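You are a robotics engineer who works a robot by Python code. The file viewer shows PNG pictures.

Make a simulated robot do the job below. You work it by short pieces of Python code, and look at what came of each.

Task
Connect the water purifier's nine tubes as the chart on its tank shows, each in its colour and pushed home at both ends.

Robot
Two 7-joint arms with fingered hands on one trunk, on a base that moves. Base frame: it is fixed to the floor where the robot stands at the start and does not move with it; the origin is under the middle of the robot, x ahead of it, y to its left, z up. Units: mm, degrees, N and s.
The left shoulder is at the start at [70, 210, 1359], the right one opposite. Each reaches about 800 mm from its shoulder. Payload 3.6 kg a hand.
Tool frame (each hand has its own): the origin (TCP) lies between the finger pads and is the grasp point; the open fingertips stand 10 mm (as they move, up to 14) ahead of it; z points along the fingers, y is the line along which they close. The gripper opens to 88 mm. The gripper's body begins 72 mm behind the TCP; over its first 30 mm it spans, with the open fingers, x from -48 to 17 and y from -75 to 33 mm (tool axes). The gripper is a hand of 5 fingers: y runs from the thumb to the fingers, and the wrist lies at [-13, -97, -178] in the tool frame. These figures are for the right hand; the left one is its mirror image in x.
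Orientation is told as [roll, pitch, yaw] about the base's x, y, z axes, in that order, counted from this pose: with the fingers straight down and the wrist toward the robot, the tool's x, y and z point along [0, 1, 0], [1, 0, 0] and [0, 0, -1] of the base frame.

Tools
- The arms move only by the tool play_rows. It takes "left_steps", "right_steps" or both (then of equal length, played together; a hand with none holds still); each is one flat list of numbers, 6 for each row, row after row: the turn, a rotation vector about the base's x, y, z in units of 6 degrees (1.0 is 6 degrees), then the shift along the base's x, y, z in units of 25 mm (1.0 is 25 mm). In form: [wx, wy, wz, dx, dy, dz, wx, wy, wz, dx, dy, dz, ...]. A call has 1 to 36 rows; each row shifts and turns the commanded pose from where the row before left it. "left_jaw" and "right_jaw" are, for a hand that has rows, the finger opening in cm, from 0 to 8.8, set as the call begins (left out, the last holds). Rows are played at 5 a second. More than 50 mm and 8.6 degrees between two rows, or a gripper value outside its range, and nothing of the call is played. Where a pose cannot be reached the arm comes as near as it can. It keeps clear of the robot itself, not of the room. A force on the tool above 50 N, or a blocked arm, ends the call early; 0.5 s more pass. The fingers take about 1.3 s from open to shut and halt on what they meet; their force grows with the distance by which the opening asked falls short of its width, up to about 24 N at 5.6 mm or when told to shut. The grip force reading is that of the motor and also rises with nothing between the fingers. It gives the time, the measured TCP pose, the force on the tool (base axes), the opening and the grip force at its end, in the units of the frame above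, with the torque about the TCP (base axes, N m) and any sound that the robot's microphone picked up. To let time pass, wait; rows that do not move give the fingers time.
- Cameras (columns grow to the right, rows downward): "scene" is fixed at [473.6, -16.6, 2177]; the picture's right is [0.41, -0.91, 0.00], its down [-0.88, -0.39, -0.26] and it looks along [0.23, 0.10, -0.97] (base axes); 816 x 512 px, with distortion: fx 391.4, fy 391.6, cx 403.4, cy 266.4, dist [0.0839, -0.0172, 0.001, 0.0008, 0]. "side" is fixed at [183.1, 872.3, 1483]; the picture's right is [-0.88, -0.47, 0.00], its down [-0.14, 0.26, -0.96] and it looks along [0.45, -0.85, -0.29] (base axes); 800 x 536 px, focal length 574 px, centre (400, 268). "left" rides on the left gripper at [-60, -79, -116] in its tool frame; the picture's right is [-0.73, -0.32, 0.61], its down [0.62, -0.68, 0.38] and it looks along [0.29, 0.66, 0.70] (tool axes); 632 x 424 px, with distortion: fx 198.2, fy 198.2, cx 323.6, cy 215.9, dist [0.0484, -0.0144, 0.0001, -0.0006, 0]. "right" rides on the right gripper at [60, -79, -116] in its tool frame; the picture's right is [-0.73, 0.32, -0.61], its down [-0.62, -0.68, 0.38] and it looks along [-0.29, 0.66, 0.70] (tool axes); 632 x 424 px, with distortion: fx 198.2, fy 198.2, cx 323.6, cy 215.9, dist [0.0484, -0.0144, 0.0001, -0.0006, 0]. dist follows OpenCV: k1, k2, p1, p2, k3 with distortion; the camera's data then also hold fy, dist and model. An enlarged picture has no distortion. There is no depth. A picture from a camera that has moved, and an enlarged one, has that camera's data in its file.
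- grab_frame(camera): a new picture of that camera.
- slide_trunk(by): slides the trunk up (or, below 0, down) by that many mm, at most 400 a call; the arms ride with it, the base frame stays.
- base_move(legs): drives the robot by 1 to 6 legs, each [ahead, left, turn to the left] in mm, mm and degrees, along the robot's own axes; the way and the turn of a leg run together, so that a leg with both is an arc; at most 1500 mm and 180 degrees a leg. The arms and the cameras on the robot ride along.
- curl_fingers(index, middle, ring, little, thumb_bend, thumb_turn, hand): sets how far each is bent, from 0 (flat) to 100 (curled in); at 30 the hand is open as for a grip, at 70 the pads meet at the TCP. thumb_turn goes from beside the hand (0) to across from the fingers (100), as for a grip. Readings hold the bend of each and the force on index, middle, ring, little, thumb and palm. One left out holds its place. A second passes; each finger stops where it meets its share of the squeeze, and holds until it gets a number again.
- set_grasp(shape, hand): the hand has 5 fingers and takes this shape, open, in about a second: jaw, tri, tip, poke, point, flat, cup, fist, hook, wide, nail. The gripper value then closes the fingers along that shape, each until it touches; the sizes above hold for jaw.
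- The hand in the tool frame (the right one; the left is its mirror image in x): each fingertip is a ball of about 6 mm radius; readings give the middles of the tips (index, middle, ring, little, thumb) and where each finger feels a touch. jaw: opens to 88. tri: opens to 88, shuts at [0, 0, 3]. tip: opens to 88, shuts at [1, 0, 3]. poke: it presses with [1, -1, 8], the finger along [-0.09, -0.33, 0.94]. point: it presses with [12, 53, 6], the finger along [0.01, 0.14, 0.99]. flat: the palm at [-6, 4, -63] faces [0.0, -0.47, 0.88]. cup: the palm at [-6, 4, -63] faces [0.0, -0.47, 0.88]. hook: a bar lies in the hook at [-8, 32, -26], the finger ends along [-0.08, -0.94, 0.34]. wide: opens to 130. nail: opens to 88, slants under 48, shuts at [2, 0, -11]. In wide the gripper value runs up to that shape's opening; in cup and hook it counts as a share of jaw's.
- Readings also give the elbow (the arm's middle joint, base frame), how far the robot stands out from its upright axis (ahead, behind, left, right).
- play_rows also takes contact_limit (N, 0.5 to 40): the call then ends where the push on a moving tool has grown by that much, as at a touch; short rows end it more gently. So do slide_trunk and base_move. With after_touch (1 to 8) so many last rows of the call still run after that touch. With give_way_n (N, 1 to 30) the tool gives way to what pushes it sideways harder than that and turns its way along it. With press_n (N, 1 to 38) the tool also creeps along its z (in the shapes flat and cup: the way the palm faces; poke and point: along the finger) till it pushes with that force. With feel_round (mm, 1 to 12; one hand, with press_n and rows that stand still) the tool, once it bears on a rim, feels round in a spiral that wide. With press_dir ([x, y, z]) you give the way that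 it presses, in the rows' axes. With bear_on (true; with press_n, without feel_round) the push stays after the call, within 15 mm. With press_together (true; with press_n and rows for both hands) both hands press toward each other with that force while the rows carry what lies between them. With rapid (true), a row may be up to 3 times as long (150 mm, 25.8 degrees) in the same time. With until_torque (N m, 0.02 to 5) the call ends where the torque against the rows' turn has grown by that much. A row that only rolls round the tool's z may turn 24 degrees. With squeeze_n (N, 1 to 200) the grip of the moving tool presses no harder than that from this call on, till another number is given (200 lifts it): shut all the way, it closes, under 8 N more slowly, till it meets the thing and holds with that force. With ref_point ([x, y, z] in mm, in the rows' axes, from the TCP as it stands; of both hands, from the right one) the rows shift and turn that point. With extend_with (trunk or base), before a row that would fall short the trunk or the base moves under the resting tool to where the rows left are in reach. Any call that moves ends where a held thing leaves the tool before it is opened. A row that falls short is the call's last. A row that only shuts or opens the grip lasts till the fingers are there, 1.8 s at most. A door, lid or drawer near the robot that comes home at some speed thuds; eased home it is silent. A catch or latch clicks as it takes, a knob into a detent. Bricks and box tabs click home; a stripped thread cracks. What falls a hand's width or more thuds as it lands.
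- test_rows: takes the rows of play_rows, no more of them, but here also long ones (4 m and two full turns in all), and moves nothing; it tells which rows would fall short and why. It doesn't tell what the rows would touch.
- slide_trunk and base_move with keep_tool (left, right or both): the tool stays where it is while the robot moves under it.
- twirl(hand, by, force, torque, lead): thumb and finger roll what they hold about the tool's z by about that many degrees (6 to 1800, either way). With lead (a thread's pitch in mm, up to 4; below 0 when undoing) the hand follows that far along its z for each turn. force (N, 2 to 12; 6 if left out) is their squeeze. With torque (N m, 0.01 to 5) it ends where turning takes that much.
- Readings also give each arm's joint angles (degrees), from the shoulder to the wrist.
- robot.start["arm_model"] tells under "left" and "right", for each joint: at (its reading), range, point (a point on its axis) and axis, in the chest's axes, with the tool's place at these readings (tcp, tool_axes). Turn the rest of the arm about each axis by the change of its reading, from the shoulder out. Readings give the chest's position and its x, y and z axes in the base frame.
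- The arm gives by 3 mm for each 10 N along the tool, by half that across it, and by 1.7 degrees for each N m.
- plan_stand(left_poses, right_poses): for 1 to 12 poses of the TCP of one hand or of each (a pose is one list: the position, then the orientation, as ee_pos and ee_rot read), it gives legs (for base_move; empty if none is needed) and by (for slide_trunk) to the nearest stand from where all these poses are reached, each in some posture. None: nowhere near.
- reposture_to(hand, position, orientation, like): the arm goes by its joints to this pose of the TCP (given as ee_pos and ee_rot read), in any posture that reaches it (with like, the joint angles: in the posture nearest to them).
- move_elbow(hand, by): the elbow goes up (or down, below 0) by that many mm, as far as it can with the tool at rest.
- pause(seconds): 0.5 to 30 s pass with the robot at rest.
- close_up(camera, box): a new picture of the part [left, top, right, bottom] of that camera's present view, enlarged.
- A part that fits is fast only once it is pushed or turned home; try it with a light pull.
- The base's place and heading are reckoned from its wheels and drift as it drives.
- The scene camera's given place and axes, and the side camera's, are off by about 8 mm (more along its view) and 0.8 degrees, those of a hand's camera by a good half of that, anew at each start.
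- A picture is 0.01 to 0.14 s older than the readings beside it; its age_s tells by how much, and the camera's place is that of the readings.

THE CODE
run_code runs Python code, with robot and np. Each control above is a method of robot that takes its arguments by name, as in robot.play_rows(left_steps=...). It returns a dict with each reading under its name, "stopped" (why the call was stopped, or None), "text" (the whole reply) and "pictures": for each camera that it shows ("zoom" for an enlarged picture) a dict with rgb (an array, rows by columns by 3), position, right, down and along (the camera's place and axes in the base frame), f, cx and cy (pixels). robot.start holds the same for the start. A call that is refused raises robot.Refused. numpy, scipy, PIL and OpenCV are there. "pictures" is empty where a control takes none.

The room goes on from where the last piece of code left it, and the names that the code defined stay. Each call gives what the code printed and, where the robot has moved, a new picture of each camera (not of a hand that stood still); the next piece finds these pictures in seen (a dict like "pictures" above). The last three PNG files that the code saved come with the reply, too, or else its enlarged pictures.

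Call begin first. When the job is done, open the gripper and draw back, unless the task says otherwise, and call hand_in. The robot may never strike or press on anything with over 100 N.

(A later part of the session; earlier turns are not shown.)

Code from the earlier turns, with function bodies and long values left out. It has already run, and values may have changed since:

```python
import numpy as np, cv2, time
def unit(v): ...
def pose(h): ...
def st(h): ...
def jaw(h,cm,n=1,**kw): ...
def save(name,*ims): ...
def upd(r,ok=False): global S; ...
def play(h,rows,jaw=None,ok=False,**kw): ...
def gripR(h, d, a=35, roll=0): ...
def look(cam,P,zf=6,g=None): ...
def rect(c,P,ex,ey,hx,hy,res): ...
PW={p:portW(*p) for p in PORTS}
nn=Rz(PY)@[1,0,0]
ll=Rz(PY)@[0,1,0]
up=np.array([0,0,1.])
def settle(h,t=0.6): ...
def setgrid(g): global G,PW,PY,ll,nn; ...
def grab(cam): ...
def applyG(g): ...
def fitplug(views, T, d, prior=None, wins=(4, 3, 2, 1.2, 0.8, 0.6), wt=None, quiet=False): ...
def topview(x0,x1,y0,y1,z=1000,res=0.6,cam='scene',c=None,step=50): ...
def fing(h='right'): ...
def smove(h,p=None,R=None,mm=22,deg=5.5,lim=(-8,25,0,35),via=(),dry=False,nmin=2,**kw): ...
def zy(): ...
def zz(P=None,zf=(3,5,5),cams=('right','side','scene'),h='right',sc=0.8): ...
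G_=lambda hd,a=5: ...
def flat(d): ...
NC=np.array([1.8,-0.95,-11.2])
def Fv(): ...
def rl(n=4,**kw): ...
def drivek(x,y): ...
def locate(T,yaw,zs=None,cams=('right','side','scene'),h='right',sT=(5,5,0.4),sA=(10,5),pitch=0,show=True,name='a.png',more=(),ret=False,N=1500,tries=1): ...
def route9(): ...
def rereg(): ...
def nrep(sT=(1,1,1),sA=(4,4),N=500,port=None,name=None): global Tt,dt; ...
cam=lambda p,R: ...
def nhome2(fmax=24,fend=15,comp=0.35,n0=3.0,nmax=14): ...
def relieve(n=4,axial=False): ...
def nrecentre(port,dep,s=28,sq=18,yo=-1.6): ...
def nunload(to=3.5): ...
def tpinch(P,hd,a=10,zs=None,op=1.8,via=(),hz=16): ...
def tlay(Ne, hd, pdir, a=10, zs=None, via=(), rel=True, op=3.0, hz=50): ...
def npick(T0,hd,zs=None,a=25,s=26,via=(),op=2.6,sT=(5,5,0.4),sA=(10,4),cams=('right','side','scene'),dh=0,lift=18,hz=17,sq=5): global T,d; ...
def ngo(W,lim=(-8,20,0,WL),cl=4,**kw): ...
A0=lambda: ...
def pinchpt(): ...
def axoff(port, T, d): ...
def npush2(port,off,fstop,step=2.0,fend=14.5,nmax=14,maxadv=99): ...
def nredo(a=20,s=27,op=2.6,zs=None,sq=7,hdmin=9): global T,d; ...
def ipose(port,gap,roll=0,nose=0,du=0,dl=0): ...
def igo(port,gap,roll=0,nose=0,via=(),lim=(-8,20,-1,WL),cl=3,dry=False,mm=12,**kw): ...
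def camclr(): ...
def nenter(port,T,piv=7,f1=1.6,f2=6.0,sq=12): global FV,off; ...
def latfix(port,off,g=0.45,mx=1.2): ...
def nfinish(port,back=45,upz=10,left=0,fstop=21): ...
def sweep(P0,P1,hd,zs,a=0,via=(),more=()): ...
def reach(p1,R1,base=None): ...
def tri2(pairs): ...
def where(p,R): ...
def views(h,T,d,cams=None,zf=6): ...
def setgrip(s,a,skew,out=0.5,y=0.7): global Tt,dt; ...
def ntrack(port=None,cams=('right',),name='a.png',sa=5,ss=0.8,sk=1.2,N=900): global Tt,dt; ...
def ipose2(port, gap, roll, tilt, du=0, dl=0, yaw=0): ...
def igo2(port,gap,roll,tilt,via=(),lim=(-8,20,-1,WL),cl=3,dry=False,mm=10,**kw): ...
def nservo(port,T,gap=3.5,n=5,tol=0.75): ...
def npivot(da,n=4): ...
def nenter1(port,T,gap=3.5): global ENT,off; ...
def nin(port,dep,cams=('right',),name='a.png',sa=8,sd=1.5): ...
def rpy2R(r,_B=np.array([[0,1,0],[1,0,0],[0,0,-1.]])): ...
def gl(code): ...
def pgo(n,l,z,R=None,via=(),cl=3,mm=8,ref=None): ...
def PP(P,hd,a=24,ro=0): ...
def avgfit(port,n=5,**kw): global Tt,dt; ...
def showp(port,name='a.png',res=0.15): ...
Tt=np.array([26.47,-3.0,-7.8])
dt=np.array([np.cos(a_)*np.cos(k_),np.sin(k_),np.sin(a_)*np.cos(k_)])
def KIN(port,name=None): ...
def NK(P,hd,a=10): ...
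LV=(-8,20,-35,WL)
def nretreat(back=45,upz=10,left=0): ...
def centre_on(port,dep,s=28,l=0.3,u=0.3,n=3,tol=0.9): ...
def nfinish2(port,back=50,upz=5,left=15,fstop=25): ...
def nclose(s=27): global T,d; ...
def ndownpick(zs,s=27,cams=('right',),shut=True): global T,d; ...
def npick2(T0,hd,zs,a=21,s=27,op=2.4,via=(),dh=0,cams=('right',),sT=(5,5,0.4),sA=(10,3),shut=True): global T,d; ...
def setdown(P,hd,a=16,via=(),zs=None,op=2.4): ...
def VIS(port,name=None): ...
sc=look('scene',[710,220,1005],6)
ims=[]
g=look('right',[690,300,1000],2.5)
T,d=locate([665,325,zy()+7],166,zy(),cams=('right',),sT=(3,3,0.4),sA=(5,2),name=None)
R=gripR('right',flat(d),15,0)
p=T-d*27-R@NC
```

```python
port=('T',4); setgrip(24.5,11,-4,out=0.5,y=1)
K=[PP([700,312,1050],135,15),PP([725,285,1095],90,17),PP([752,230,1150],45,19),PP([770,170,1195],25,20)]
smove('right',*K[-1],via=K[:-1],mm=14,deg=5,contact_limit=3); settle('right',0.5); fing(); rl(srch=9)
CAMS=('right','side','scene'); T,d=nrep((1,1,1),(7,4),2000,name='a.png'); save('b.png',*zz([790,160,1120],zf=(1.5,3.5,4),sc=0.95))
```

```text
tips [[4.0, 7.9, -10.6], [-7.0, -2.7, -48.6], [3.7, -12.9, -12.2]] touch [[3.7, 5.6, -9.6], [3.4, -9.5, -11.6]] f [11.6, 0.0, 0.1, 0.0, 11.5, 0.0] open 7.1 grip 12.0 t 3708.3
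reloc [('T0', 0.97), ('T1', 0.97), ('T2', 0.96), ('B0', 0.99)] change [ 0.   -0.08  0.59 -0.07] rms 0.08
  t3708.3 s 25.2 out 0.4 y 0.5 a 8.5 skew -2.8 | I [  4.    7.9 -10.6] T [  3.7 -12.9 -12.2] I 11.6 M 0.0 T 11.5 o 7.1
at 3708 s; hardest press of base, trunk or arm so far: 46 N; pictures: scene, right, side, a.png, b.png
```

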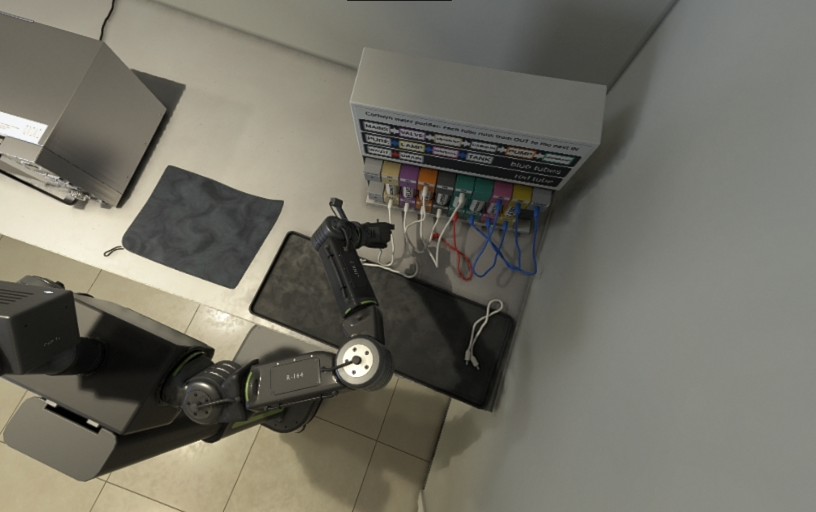

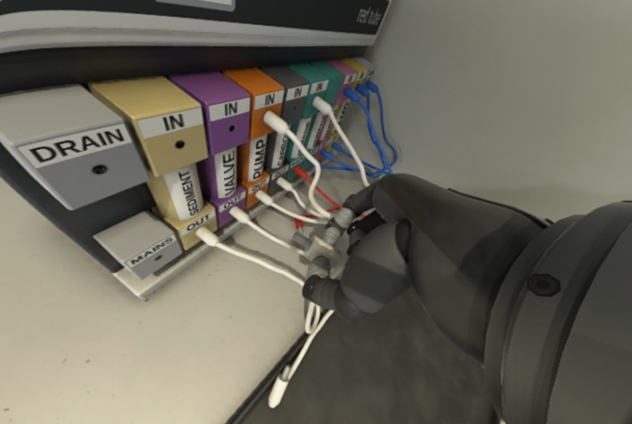

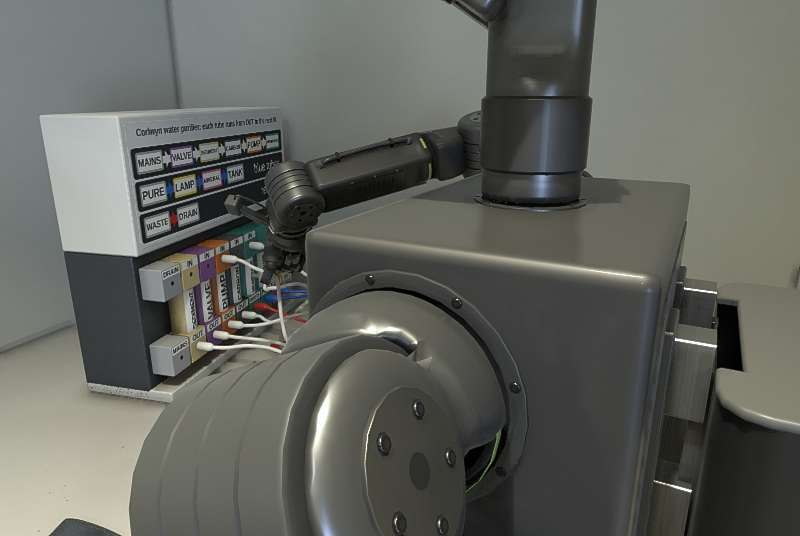

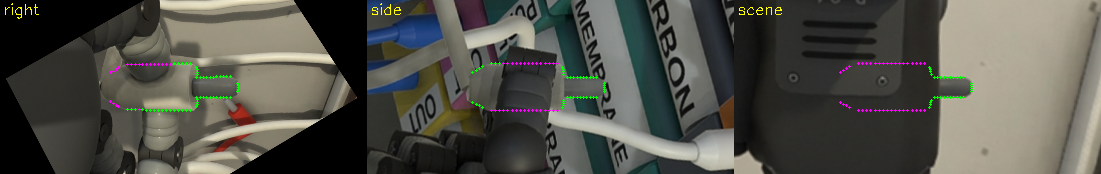

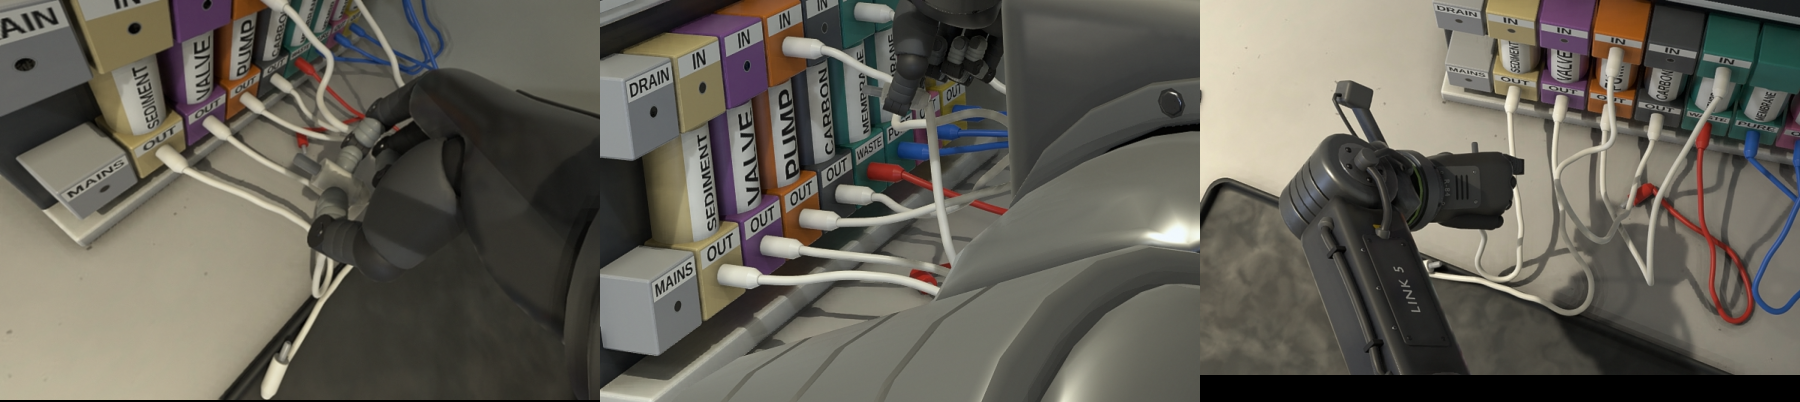

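```python
upd(robot.slide_trunk(by=55,keep_tool='right'))
K=[PP([775,100,1215],20,20)]; smove('right',*K[-1],mm=14,contact_limit=3)
drivek(224,400); rereg()
igo2(port,40,0,20,via=[PP([790,35,1215],13,20),PP([830,32,1203],10,20)],mm=12); rl(); fing()
T,d=nrep((1,1,1),(6,4),2000,port=port,name=None); T,d=avgfit(port,n=3); showp(port); st('right'); print(camclr())
save('b.png',*zz([860,80,1130],zf=(1.5,3.5,4),sc=0.95))
```

```text
base [219.4, 401.0, -1.4]
right t 3716.4 p [774.7, 105.6, 1203.0] rot [19.7, 0.1, -69.9] F [-0.3, -0.2, -1.1] M [-0.02, -0.03, 0.02] open 7.2 grip 11.7 
   q [112.2, 50.5, -123.8, 110.9, 56.6, -81.0, 141.2] elbow [486.1, -32.7, 1461.2]
reloc [('T1', 0.98), ('T2', 0.96), ('T4', 0.79), ('B0', 0.98)] change [ 1.27  1.91 -0.71 -0.21] rms 0.04
reloc [('T1', 0.98), ('T2', 0.96), ('T4', 0.8), ('B0', 0.98)] change [-0.01  0.01  0.01  0.  ] rms 0.04
   cam clr 27 col 2.34 up 251 | wrist clr 81 col 2.03 up 276 | base clr 71 col 2.89 up 222 | thumb clr 64 col 3.35 up 160
reloc: too few holes 0
  tips [[4.0, 7.9, -10.6], [-7.0, -2.7, -48.6], [3.8, -12.2, -11.7]] touch [[3.6, 4.7, -10.7], [3.4, -9.1, -11.1]] f [11.7, 0.0, 0.0, 0.0, 11.9, 0.0] open 7.5 grip 11.8 t 3724.3
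  t3724.3 s 25.3 out 3.6 y 4.6 a -4.7 skew -20.0 | I [  4.    7.9 -10.6] T [  3.8 -12.2 -11.7] I 11.7 M 0.0 T 11.9 o 7.5
     gap 41.5 left 3.41 up 3.57 nose left 17.6 up 23.4
  spread [0.04 0.04 0.09] Tt [31.35 -1.73 -9.86] a -3.5 skew -5.7 | gap 40.3 left -1.14 up 4.62 nose left 3.2 up 23.7
right t 3724.3 p [879.0, 38.7, 1174.0] rot [20.3, 0.1, -80.9] F [-0.7, 0.6, 0.1] M [-0.02, 0.0, 0.01] open 7.5 grip 11.8 
   q [102.1, 38.3, -123.3, 74.1, 62.9, -70.5, 132.7] elbow [533.9, 13.8, 1435.7]
58.38332400588351
at 3724 s; hardest press of base, trunk or arm so far: 46 N; pictures: scene, right, left, side, a.png, b.png
```

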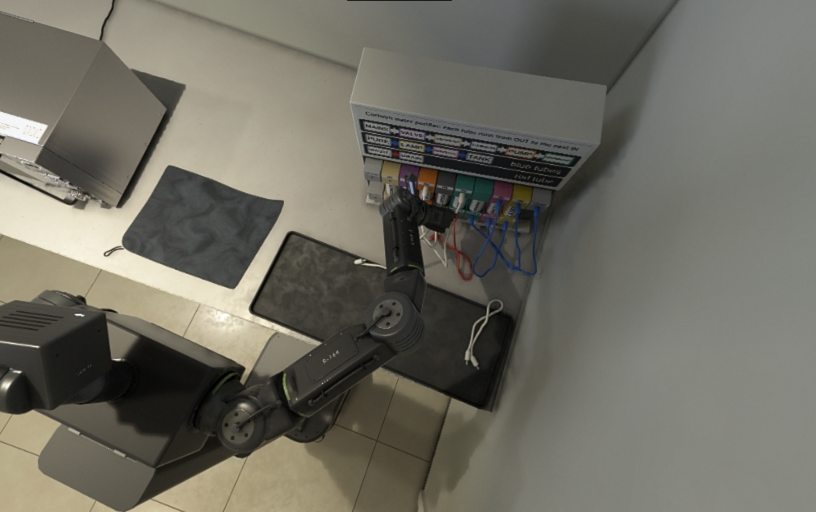

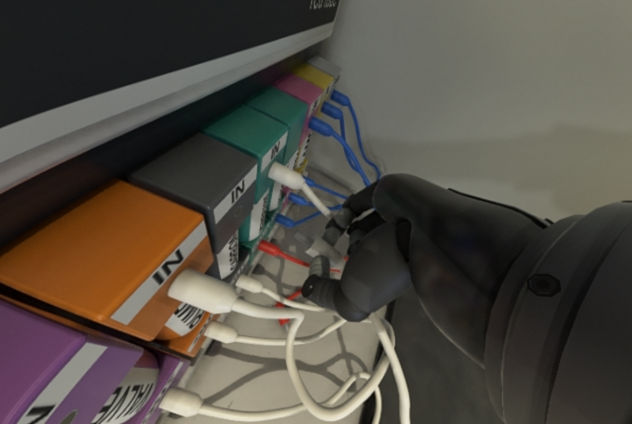

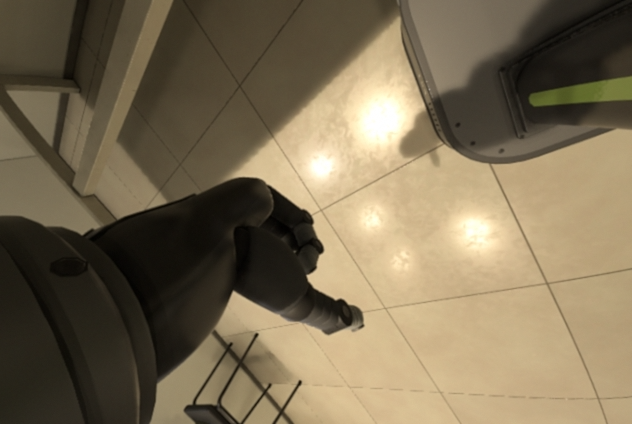

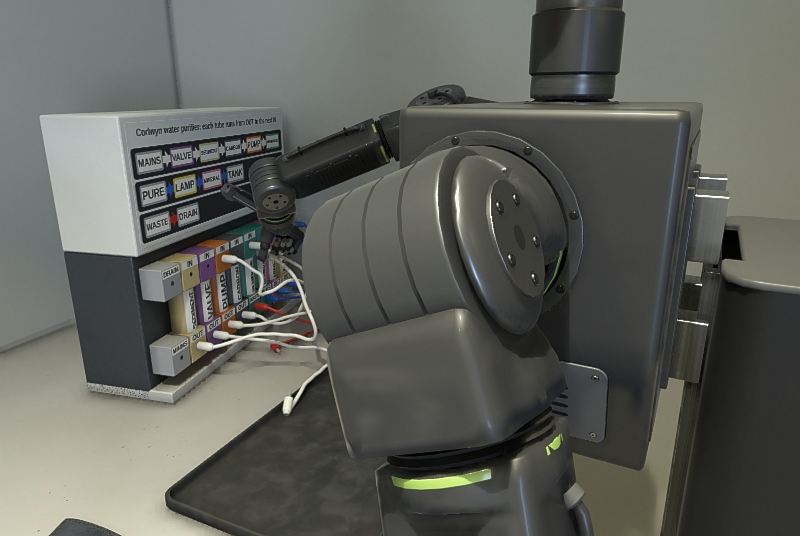

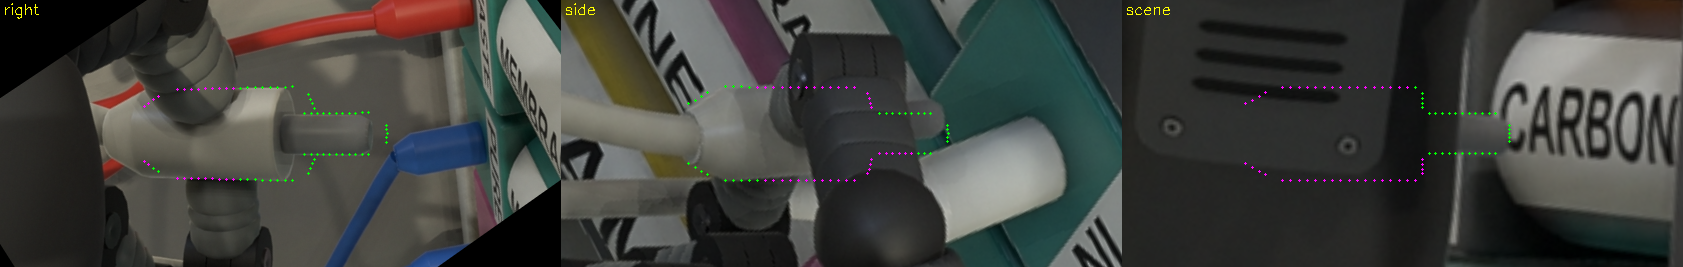

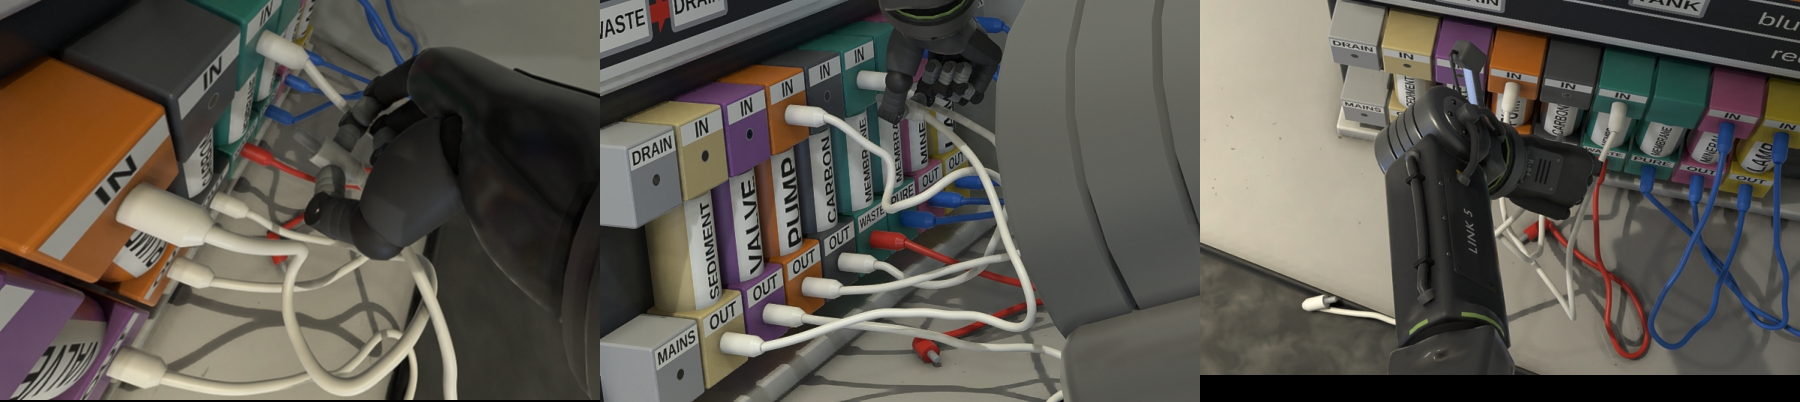

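```python
def vtip(port,offs,res=0.15):
    # manual correction: offs = {cam:(dx,dy) px of the true tip from the model tip in the last showp picture}
    p,R=pose('right'); T_,d_=p+R@Tt,R@dt; return None
setgrip(23.8,5,-4,out=0.8,y=1.0); T,d=nrep((0.5,0.5,0.5),(2,2),600,port=port,name=None); showp(port)
```

```text
  t3724.3 s 24.1 out 2.6 y 3.1 a -3.8 skew -6.0 | I [  4.    7.9 -10.6] T [  3.8 -12.2 -11.7] I 11.7 M 0.0 T 11.9 o 7.5
     gap 43.1 left -1.16 up 3.66 nose left 3.6 up 24.0
at 3724 s; hardest press of base, trunk or arm so far: 46 N; pictures: a.png
```

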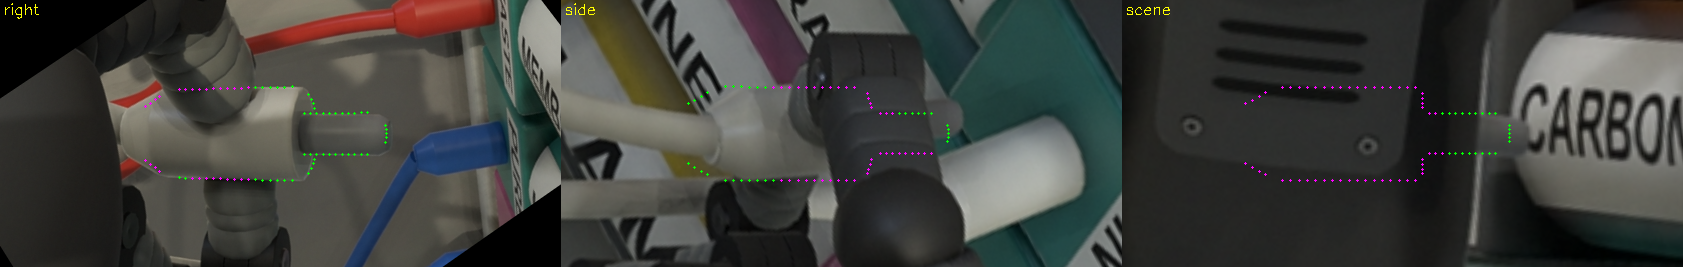

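```python
def ringview(port,cams=('right','side','scene'),res=0.08,hw=14):
    out=[]
    for cn in cams:
        c=look(cn,PW[port],6); im=rect(c,PW[port],-ll,-up,hw,hw,res).astype(float); im=np.clip((im-np.percentile(im,1))*255/(np.percentile(im,97)-np.percentile(im,1)),0,255).astype(np.uint8).copy()
        for q in np.arange(0,6.28,0.4): cv2.circle(im,(int((hw+3.5*np.cos(q))/res),int((hw+3.5*np.sin(q))/res)),1,(255,255,0),-1)
        out.append(im)
    return np.hstack(out)
save('a.png',ringview(port))
```

```text
at 3724 s; hardest press of base, trunk or arm so far: 46 N; pictures: a.png
```

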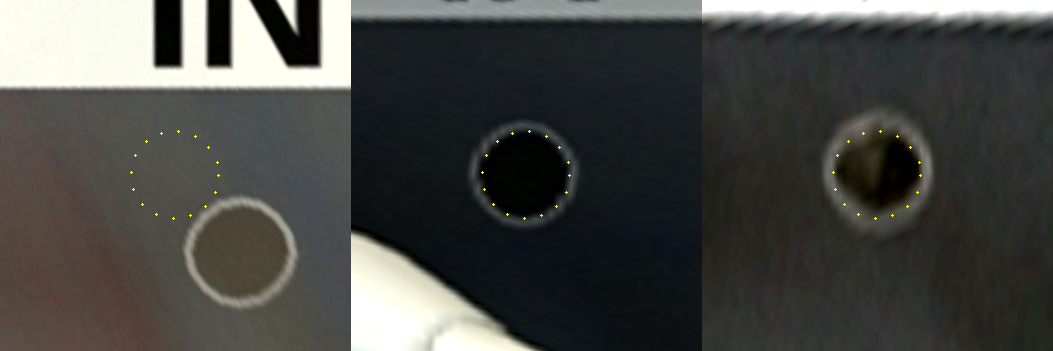

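```python
def manreg(port,dx,dy):
    c=grab('right')['position']; X=PW[port]-ll*dx-up*dy; v=unit(X-c); e=c+v*((PW[port]-c)@v)-PW[port]; print('  shift',e,'n %.2f l %.2f'%(e@nn,e@ll)); applyG(np.r_[G[:3]+e,G[3],50,130])
manreg(port,(241-175)*0.08,(252-175)*0.08); save('b.png',ringview(port))
T,d=nrep((0.7,0.7,0.7),(3,2),900,port=port,name=None); T,d=avgfit(port,n=3); showp(port)
```

```text
shift [-2.02 -1.79 -0.03] n -2.34 l -1.34
  t3724.3 s 25.3 out 1.5 y 2.2 a 4.3 skew 0.1 | I [  4.    7.9 -10.6] T [  3.8 -12.2 -11.7] I 11.7 M 0.0 T 11.9 o 7.5
     gap 39.5 left -1.51 up 1.78 nose left -2.6 up 16.0
  spread [0.01 0.02 0.02] Tt [29.02  0.19 -7.48] a 4.8 skew 0.5 | gap 39.4 left -1.65 up 1.61 nose left -3.0 up 15.5
at 3724 s; hardest press of base, trunk or arm so far: 46 N; pictures: b.png, a.png
```

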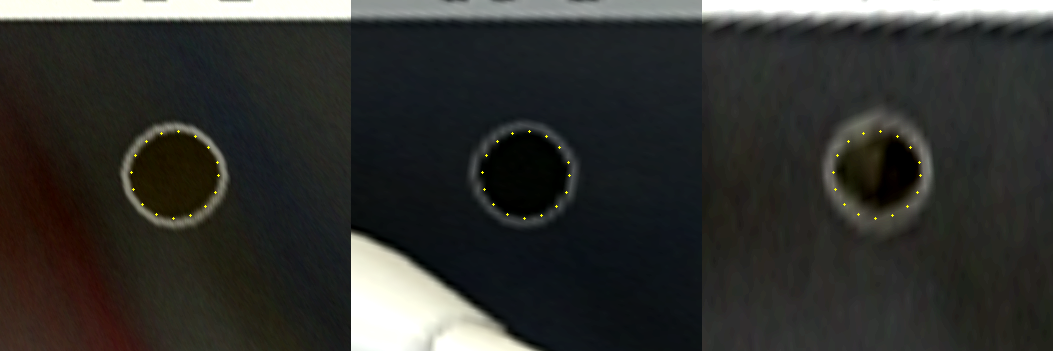

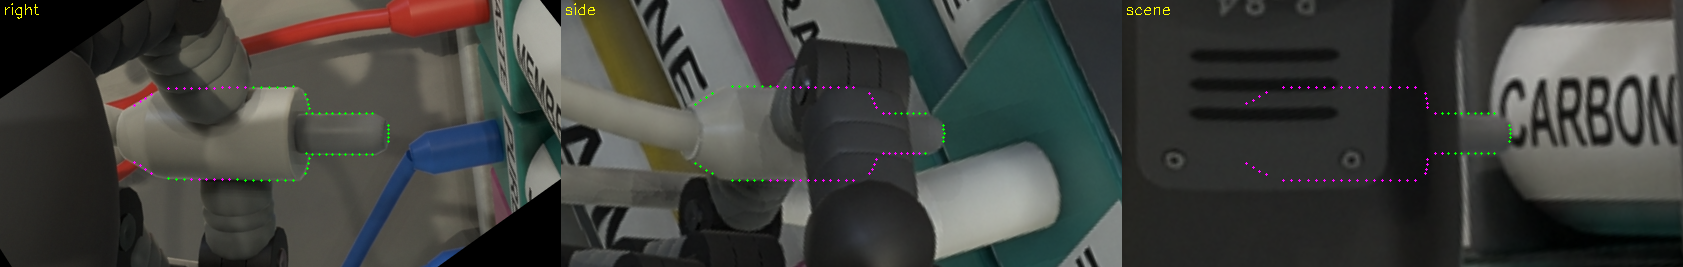

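```python
igo2(port,9,0,17,mm=7); fing(); CAMS=('right','side'); T,d=avgfit(port,n=3); CAMS=('right','side','scene'); showp(port); print(camclr())
```

```text
cam clr -6 col 2.28 up 251 | wrist clr 48 col 2.07 up 281 | base clr 39 col 2.91 up 225 | thumb clr 33 col 3.32 up 161
  tips [[4.0, 7.9, -10.6], [-7.0, -2.7, -48.6], [2.6, -12.5, -11.4]] touch [[3.8, 4.7, -11.4], [3.0, -9.4, -11.1]] f [11.7, 0.0, 0.0, 0.1, 11.9, 0.0] open 7.0 grip 11.8 t 3726.7
  spread [0.02 0.03 0.01] Tt [27.09  1.2  -8.4 ] a 3.5 skew -4.6 | gap 8.8 left -1.46 up -0.72 nose left 4.7 up 13.5
20.38713857951332
at 3727 s; hardest press of base, trunk or arm so far: 46 N; pictures: scene, right, side, a.png
```

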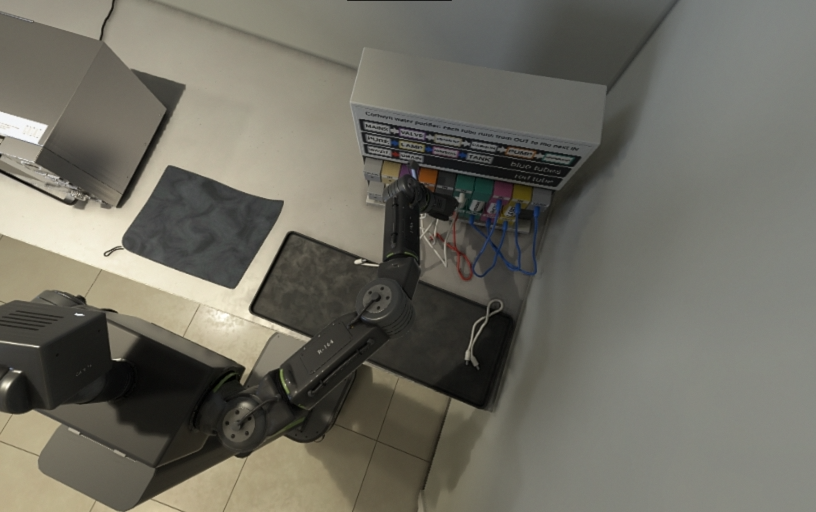

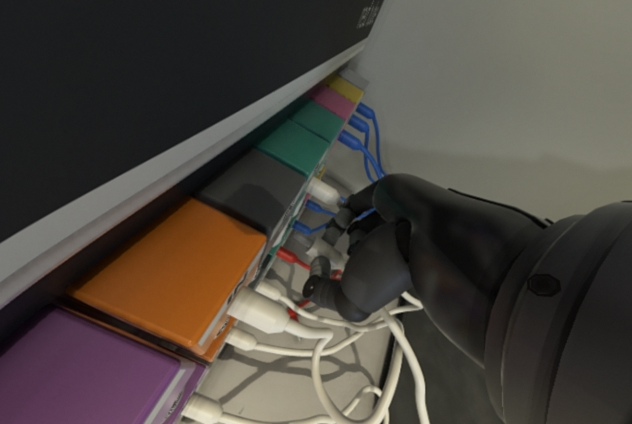

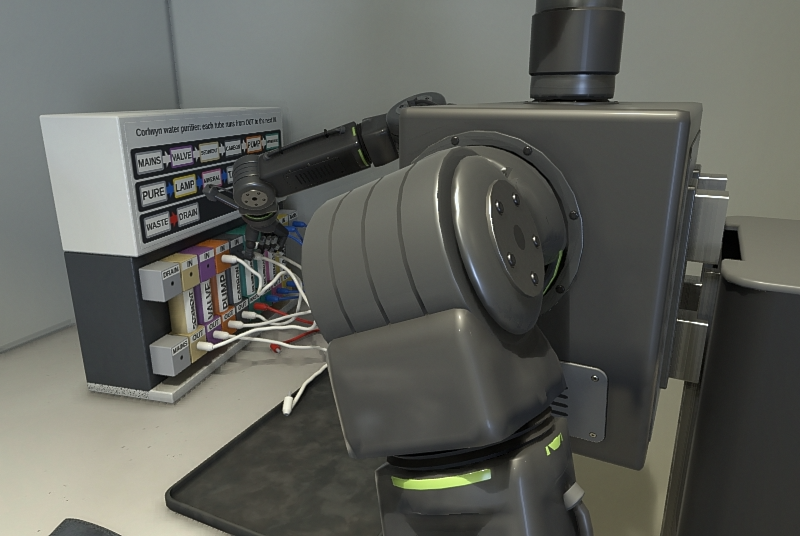

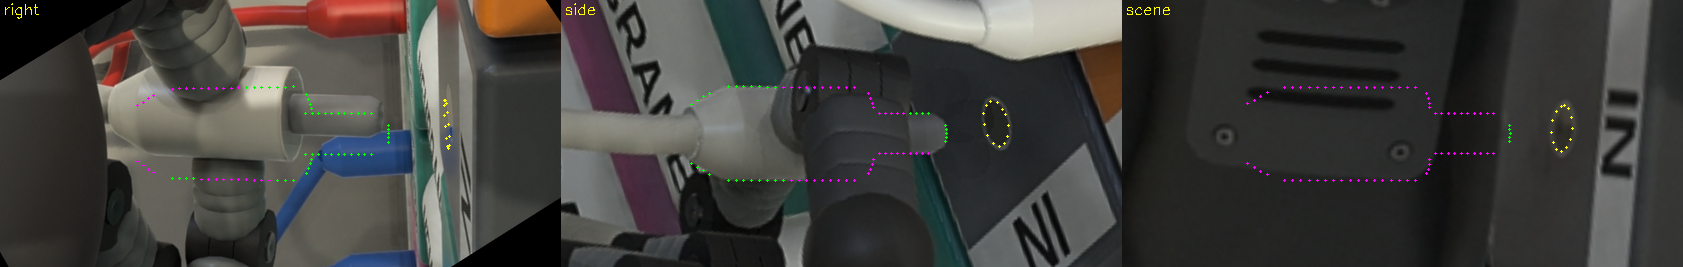

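```python
def mfix(port,offs,res=0.15,refine=True):
    global Tt,dt
    p,R=pose('right'); T_,d_=p+R@Tt,R@dt; A=np.zeros((3,3)); b=np.zeros(3)
    for cn,(dx,dy) in offs.items():
        o=grab(cn)['position']; v=unit(T_-d_*16-o); e=unit(np.cross(v,d_)); a=np.cross(e,v); u=unit(T_+a*dx*res+e*dy*res-o); M=np.eye(3)-np.outer(u,u); A+=M; b+=M@o
    T_=np.linalg.solve(A,b)
    if refine: T_,d_=fitplug(views('right',T_,d_,tuple(offs)),T_,d_,None,wins=(0.8,0.6),quiet=True)
    Tt=R.T@(T_-p); dt=R.T@d_; e=T_-PW[port]
    print('  Tt',Tt,'a %.1f skew %.1f | gap %.1f left %.2f up %.2f nose left %.1f up %.1f'%(A0(),np.degrees(np.arcsin(dt[1])),-e@nn,e@ll,e[2],np.degrees(np.arcsin(d_@ll)),np.degrees(np.arcsin(d_[2])))); return T_,d_
T,d=mfix(port,{'right':(-4,-19),'side':(0,0)}); showp(port)
```

```text
Tt [ 27.01  -2.88 -10.26] a 4.8 skew -0.8 | gap 9.4 left 2.62 up 1.03 nose left 0.9 up 12.2
at 3727 s; hardest press of base, trunk or arm so far: 46 N; pictures: a.png
```

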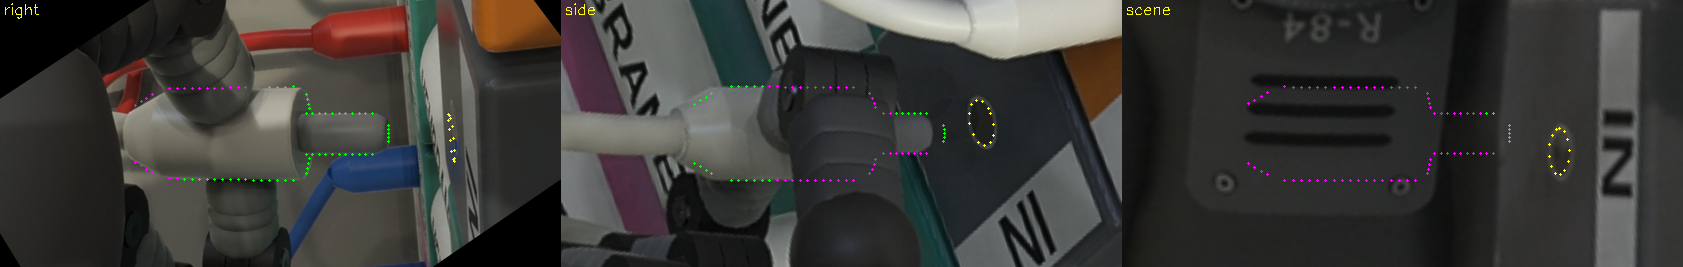

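```python
def tipview(port,cams=('right','side','scene'),res=0.07,hx=20,hy=12,name='a.png'):
    # views aligned with the PORT axis, centred on the hole; the red line is the port axis, green the model tip
    p,R=pose('right'); T_=p+R@Tt; out=[]
    for cn in cams:
        c=look(cn,PW[port]-nn*8,6); C_=PW[port]-nn*8; v=unit(C_-c['position']); e=unit(np.cross(v,nn)); a=np.cross(e,v)
        im=rect(c,C_,a,e,hx,hy,res).astype(float); lo,hi=np.percentile(im,1),np.percentile(im,92); im=np.clip(255*((im-lo)/(hi-lo)).clip(0,1)**0.8,0,255).astype(np.uint8).copy()
        def px(P):
            V=P-c['position']; Q=c['position']+V*((C_-c['position'])@v)/(V@v)-C_; return (int(round((Q@a+hx)/res)),int(round((Q@e+hy)/res)))
        for q in np.arange(0,6.28,0.4): cv2.circle(im,px(PW[port]+3.5*(ll*np.cos(q)+up*np.sin(q))),1,(255,255,0),-1)
        for s_ in range(0,22,2): cv2.circle(im,px(PW[port]-nn*s_),1,(255,0,0),-1)
        cv2.drawMarker(im,px(T_),(0,255,0),cv2.MARKER_CROSS,9,1); out.append(im)
        print('  %s: 1 mm left -> %s px, 1 mm up -> %s px, 1 mm in -> %s px'%(cn,*[tuple(np.round((np.array(px(C_+w*10))-px(C_))/10,1).tolist()) for w in (ll,up,nn)]))
    save(name,np.hstack(out))
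tipview(port)
```

```text
right: 1 mm left -> (0.1, -12.3) px, 1 mm up -> (0.2, 8.6) px, 1 mm in -> (14.2, 0.0) px
  side: 1 mm left -> (6.8, -4.2) px, 1 mm up -> (2.1, 13.7) px, 1 mm in -> (12.3, 0.0) px
  scene: 1 mm left -> (0.1, -14.2) px, 1 mm up -> (6.2, 0.3) px, 1 mm in -> (12.8, 0.0) px
at 3727 s; hardest press of base, trunk or arm so far: 46 N; pictures: a.png
```

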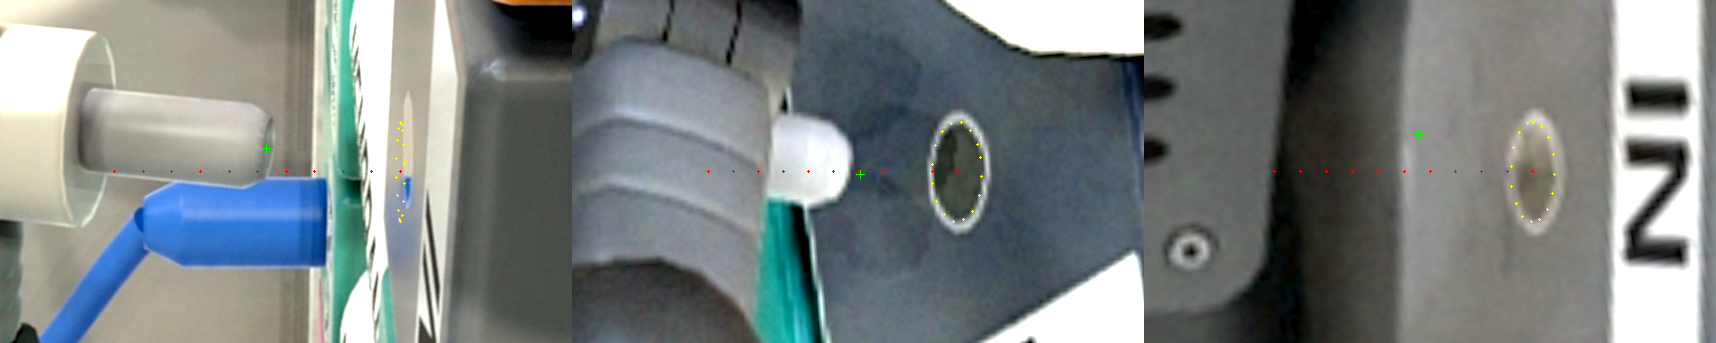

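```python
def setrel(port,left,upv,gap):
    p,R=pose('right'); e=(p+R@Tt)-(PW[port]+ll*left+up*upv-nn*gap); print('  G shift',e); applyG(np.r_[G[:3]+e,G[3],50,130])
setrel(port,-0.15,-0.56,9.5); TRACK=KIN; T,d=KIN(port); T,d=nservo(port,T,3.0,tol=0.6); tipview(port)
```

```text
G shift [-0.47  2.73  1.59]
  kin gap 9.5 left -0.15 up -0.56 I 11.7 M 0.0 T 11.9 o 7.0
  kin gap 3.6 left 0.26 up 1.34 I 11.8 M 0.0 T 11.7 o 6.9
  kin gap 3.3 left -0.11 up 1.34 I 11.7 M 0.0 T 11.6 o 6.9
  kin gap 3.0 left -0.37 up -0.26 I 11.5 M 0.0 T 11.9 o 6.9
  right: 1 mm left -> (-0.4, -12.3) px, 1 mm up -> (-0.5, 8.6) px, 1 mm in -> (14.3, 0.0) px
  side: 1 mm left -> (6.8, -4.2) px, 1 mm up -> (2.1, 13.7) px, 1 mm in -> (12.3, 0.0) px
  scene: 1 mm left -> (0.1, -14.2) px, 1 mm up -> (6.2, 0.3) px, 1 mm in -> (12.8, 0.0) px
at 3731 s; hardest press of base, trunk or arm so far: 46 N; pictures: scene, right, side, a.png
```

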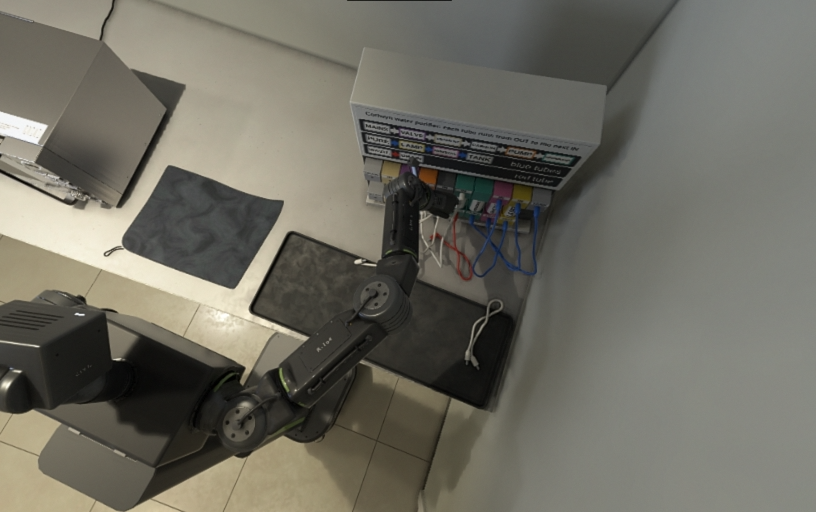

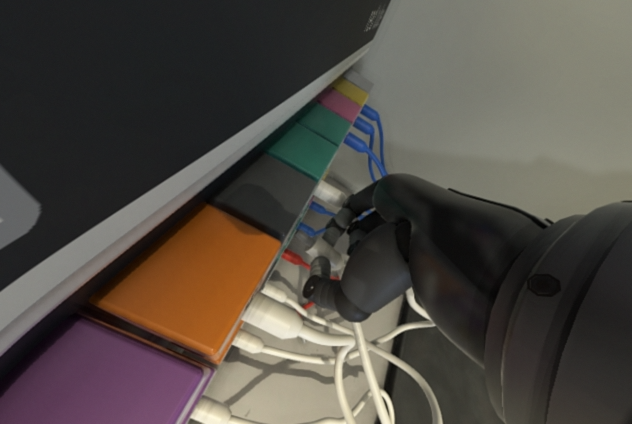

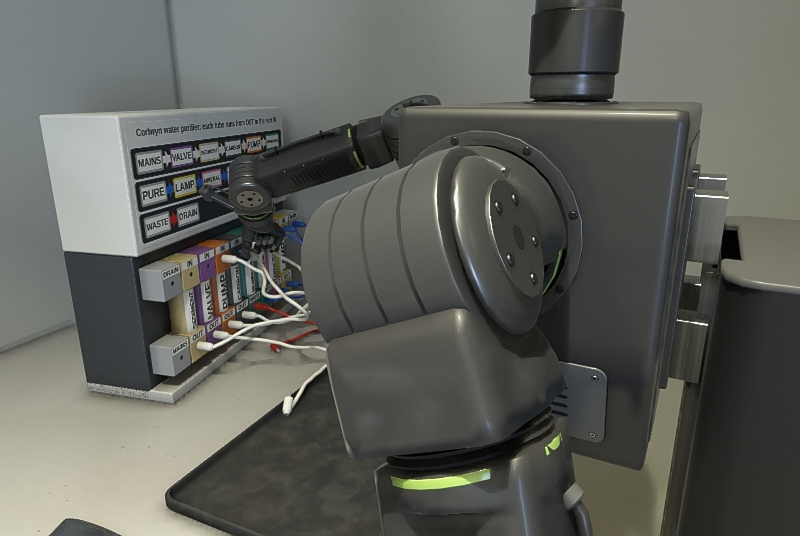

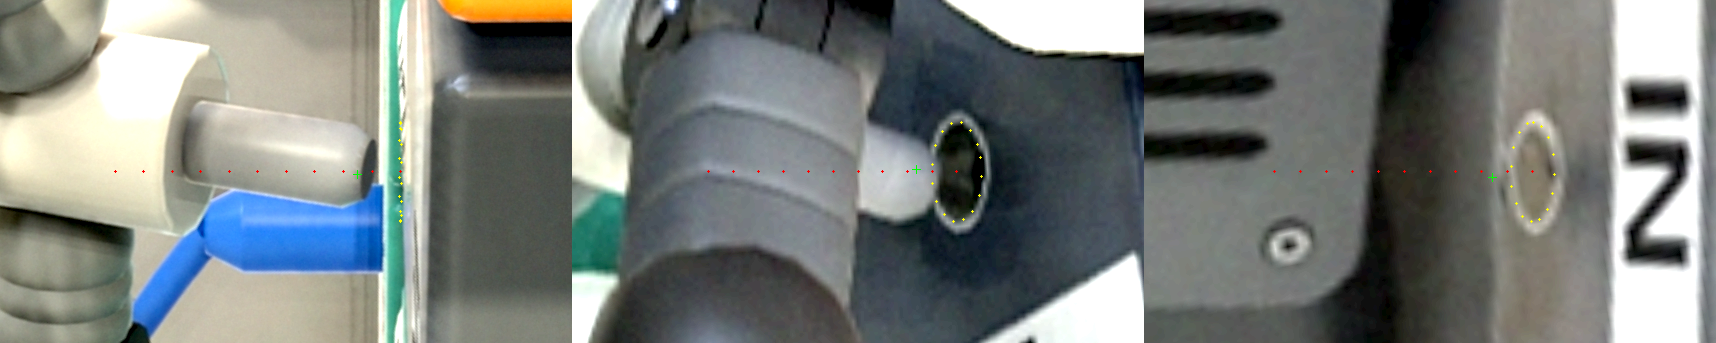

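```python
p,R=pose('right'); O=pinchpt(); Tw=PW[port]+ll*0.4+up*1.0-nn*2.3; Tt=R.T@(Tw-p); a_,k_=np.radians([0.5,-2]); dt=np.array([np.cos(a_)*np.cos(k_),np.sin(k_),np.sin(a_)*np.cos(k_)])
T,d=KIN(port); nenter1(port,T,2.3); fing(); tipview(port,cams=('right','side'),hx=30,hy=14,res=0.09)
```

```text
kin gap 2.3 left 0.40 up 1.00 I 11.5 M 0.0 T 11.9 o 6.9
  kin gap 2.7 left 0.38 up -0.50 I 11.5 M 0.2 T 11.9 o 6.9
  off [-0.48 -0.45] cur [-1.41 -7.49] cam 14.4
  dep 1.5 (l-0.4 u-7.3) [-0.54 -0.11 -0.52] I 11.2 M 0.0 T 11.3 o 7.1 cam 10.9
  dep 2.0 (l-1.1 u-7.1) [-2.1   0.74 -0.86] I 10.9 M 0.1 T 11.3 o 7.1 cam 10.4
  dep 2.1 (l-0.7 u-4.2) [-2.86  0.73 -1.17] I 10.0 M 0.0 T 11.1 o 7.1 cam 9.9
  dep 2.3 (l-0.6 u-4.1) [-2.06  1.31 -1.01] I 9.8 M 0.0 T 11.2 o 7.1 cam 9.7
  dep 3.1 (l-1.3 u-3.3) [-2.48  0.62 -1.7 ] I 9.9 M 0.1 T 10.9 o 7.1 cam 8.6
  dep 5.0 (l-0.6 u-0.2) [-3.23  0.48 -2.3 ] I 9.9 M 0.1 T 11.1 o 7.1 cam 6.7
  tips [[4.0, 7.9, -10.6], [-7.0, -2.7, -48.6], [3.1, -12.5, -13.0]] touch [[4.4, 4.4, -9.4], [2.9, -9.6, -11.4]] f [10.1, 0.0, 0.0, 0.0, 10.9, 0.1] open 7.1 grip 11.8 t 3743.0
  right: 1 mm left -> (-0.5, -9.8) px, 1 mm up -> (-0.9, 6.3) px, 1 mm in -> (11.2, 0.0) px
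  side: 1 mm left -> (5.4, -3.3) px, 1 mm up -> (1.7, 10.6) px, 1 mm in -> (9.6, 0.0) px
at 3743 s; hardest press of base, trunk or arm so far: 46 N; pictures: scene, right, side, a.png
```

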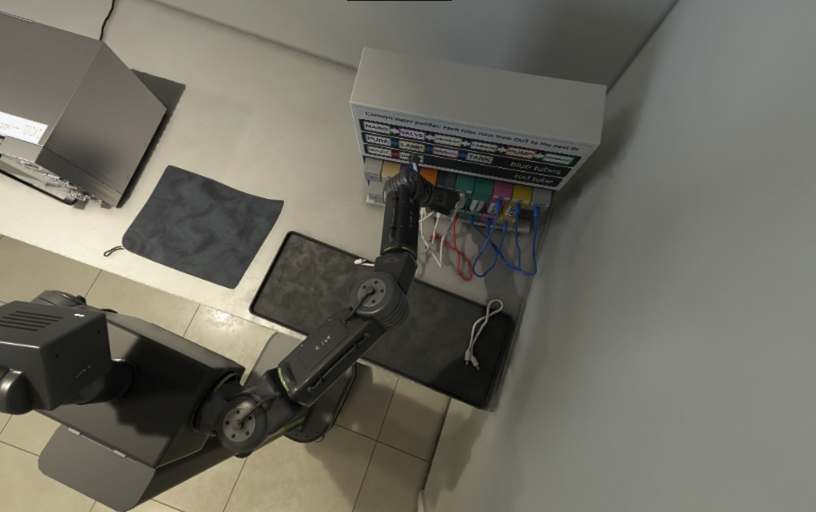

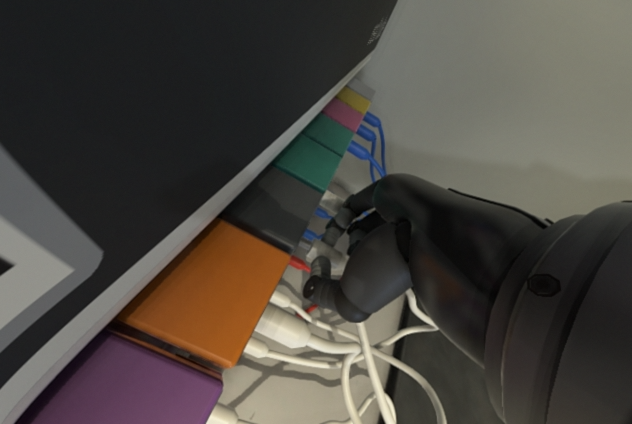

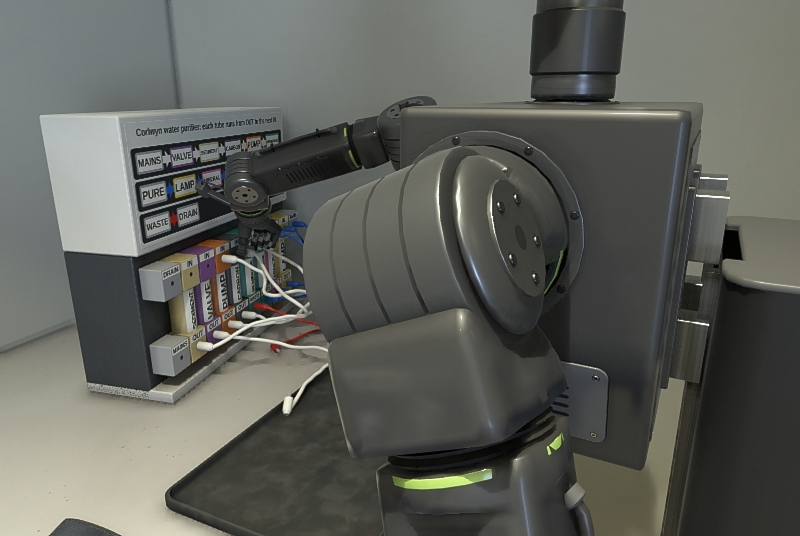

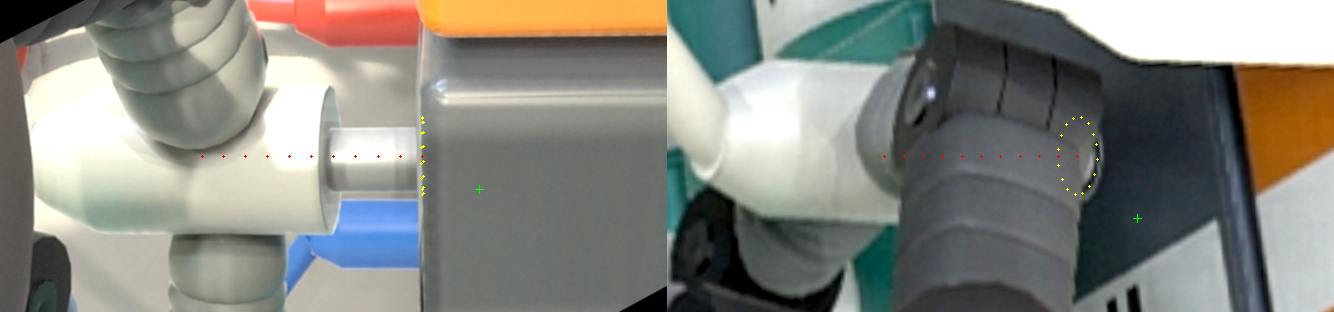

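```python
e=pinchpt()-PW[port]; print(e@ll,e[2]); off=np.array([e@ll+1.1,e[2]+1.3]); npivot(8); print(npush2(port,off,6.0,step=1.5,maxadv=4),camclr()); play('right',[[0]*6]*3,0,squeeze_n=21); fing()
tipview(port,cams=('right','side'),hx=32,hy=14,res=0.09); e=pinchpt()-PW[port]; print(off,e@nn,e@ll,e[2],Fv())
```

```text
-1.0737116510625166 -0.651526277107223
  pivot F [-2.85 -0.46 -2.42] I 10.7 M 0.0 T 10.7 o 7.1 [10.7, 0.0, 0.1, 0.1, 10.7, 0.1] tilt 24.9
c1.5 n-18.5 (l0.1 u1.0) Fn -4.4 Fl -0.2 Fu -2.5 I 11.3 M 0.0 T 11.0 o 7.3
c3.0 n-16.7 (l-0.6 u-0.8) Fn -3.7 Fl -0.4 Fu -1.9 I 10.9 M 0.0 T 11.0 o 7.3
c4.5 n-16.7 (l-0.4 u-0.0) Fn -5.5 Fl -0.3 Fu -2.3 I 11.3 M 0.1 T 11.0 o 7.3
c6.0 n-16.4 (l-0.3 u0.1) Fn -7.1 Fl -0.2 Fu -2.2 I 11.1 M 0.1 T 11.0 o 7.2
force [11.1, 0.1, 0.0, 0.0, 11.0, 0.1]
force 21.71283801635996
  tips [[3.4, 7.9, -9.8], [-7.0, -2.7, -48.6], [3.3, -11.9, -10.5]] touch [[3.8, 5.1, -8.4], [3.8, -9.4, -9.3]] f [19.0, 0.0, 0.1, 0.1, 19.1, 0.0] open 6.0 grip 20.5 t 3749.0
  right: 1 mm left -> (0.0, -9.9) px, 1 mm up -> (-0.1, 6.2) px, 1 mm in -> (11.1, 0.0) px
  side: 1 mm left -> (5.3, -3.3) px, 1 mm up -> (1.6, 10.6) px, 1 mm in -> (9.5, 0.0) px
[0.03 0.65] -14.587823879119975 -0.2757918384134675 0.15881088484024986 [-6.82  0.19 -1.63]
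at 3749 s; hardest press of base, trunk or arm so far: 46 N; pictures: scene, right, side, a.png
```

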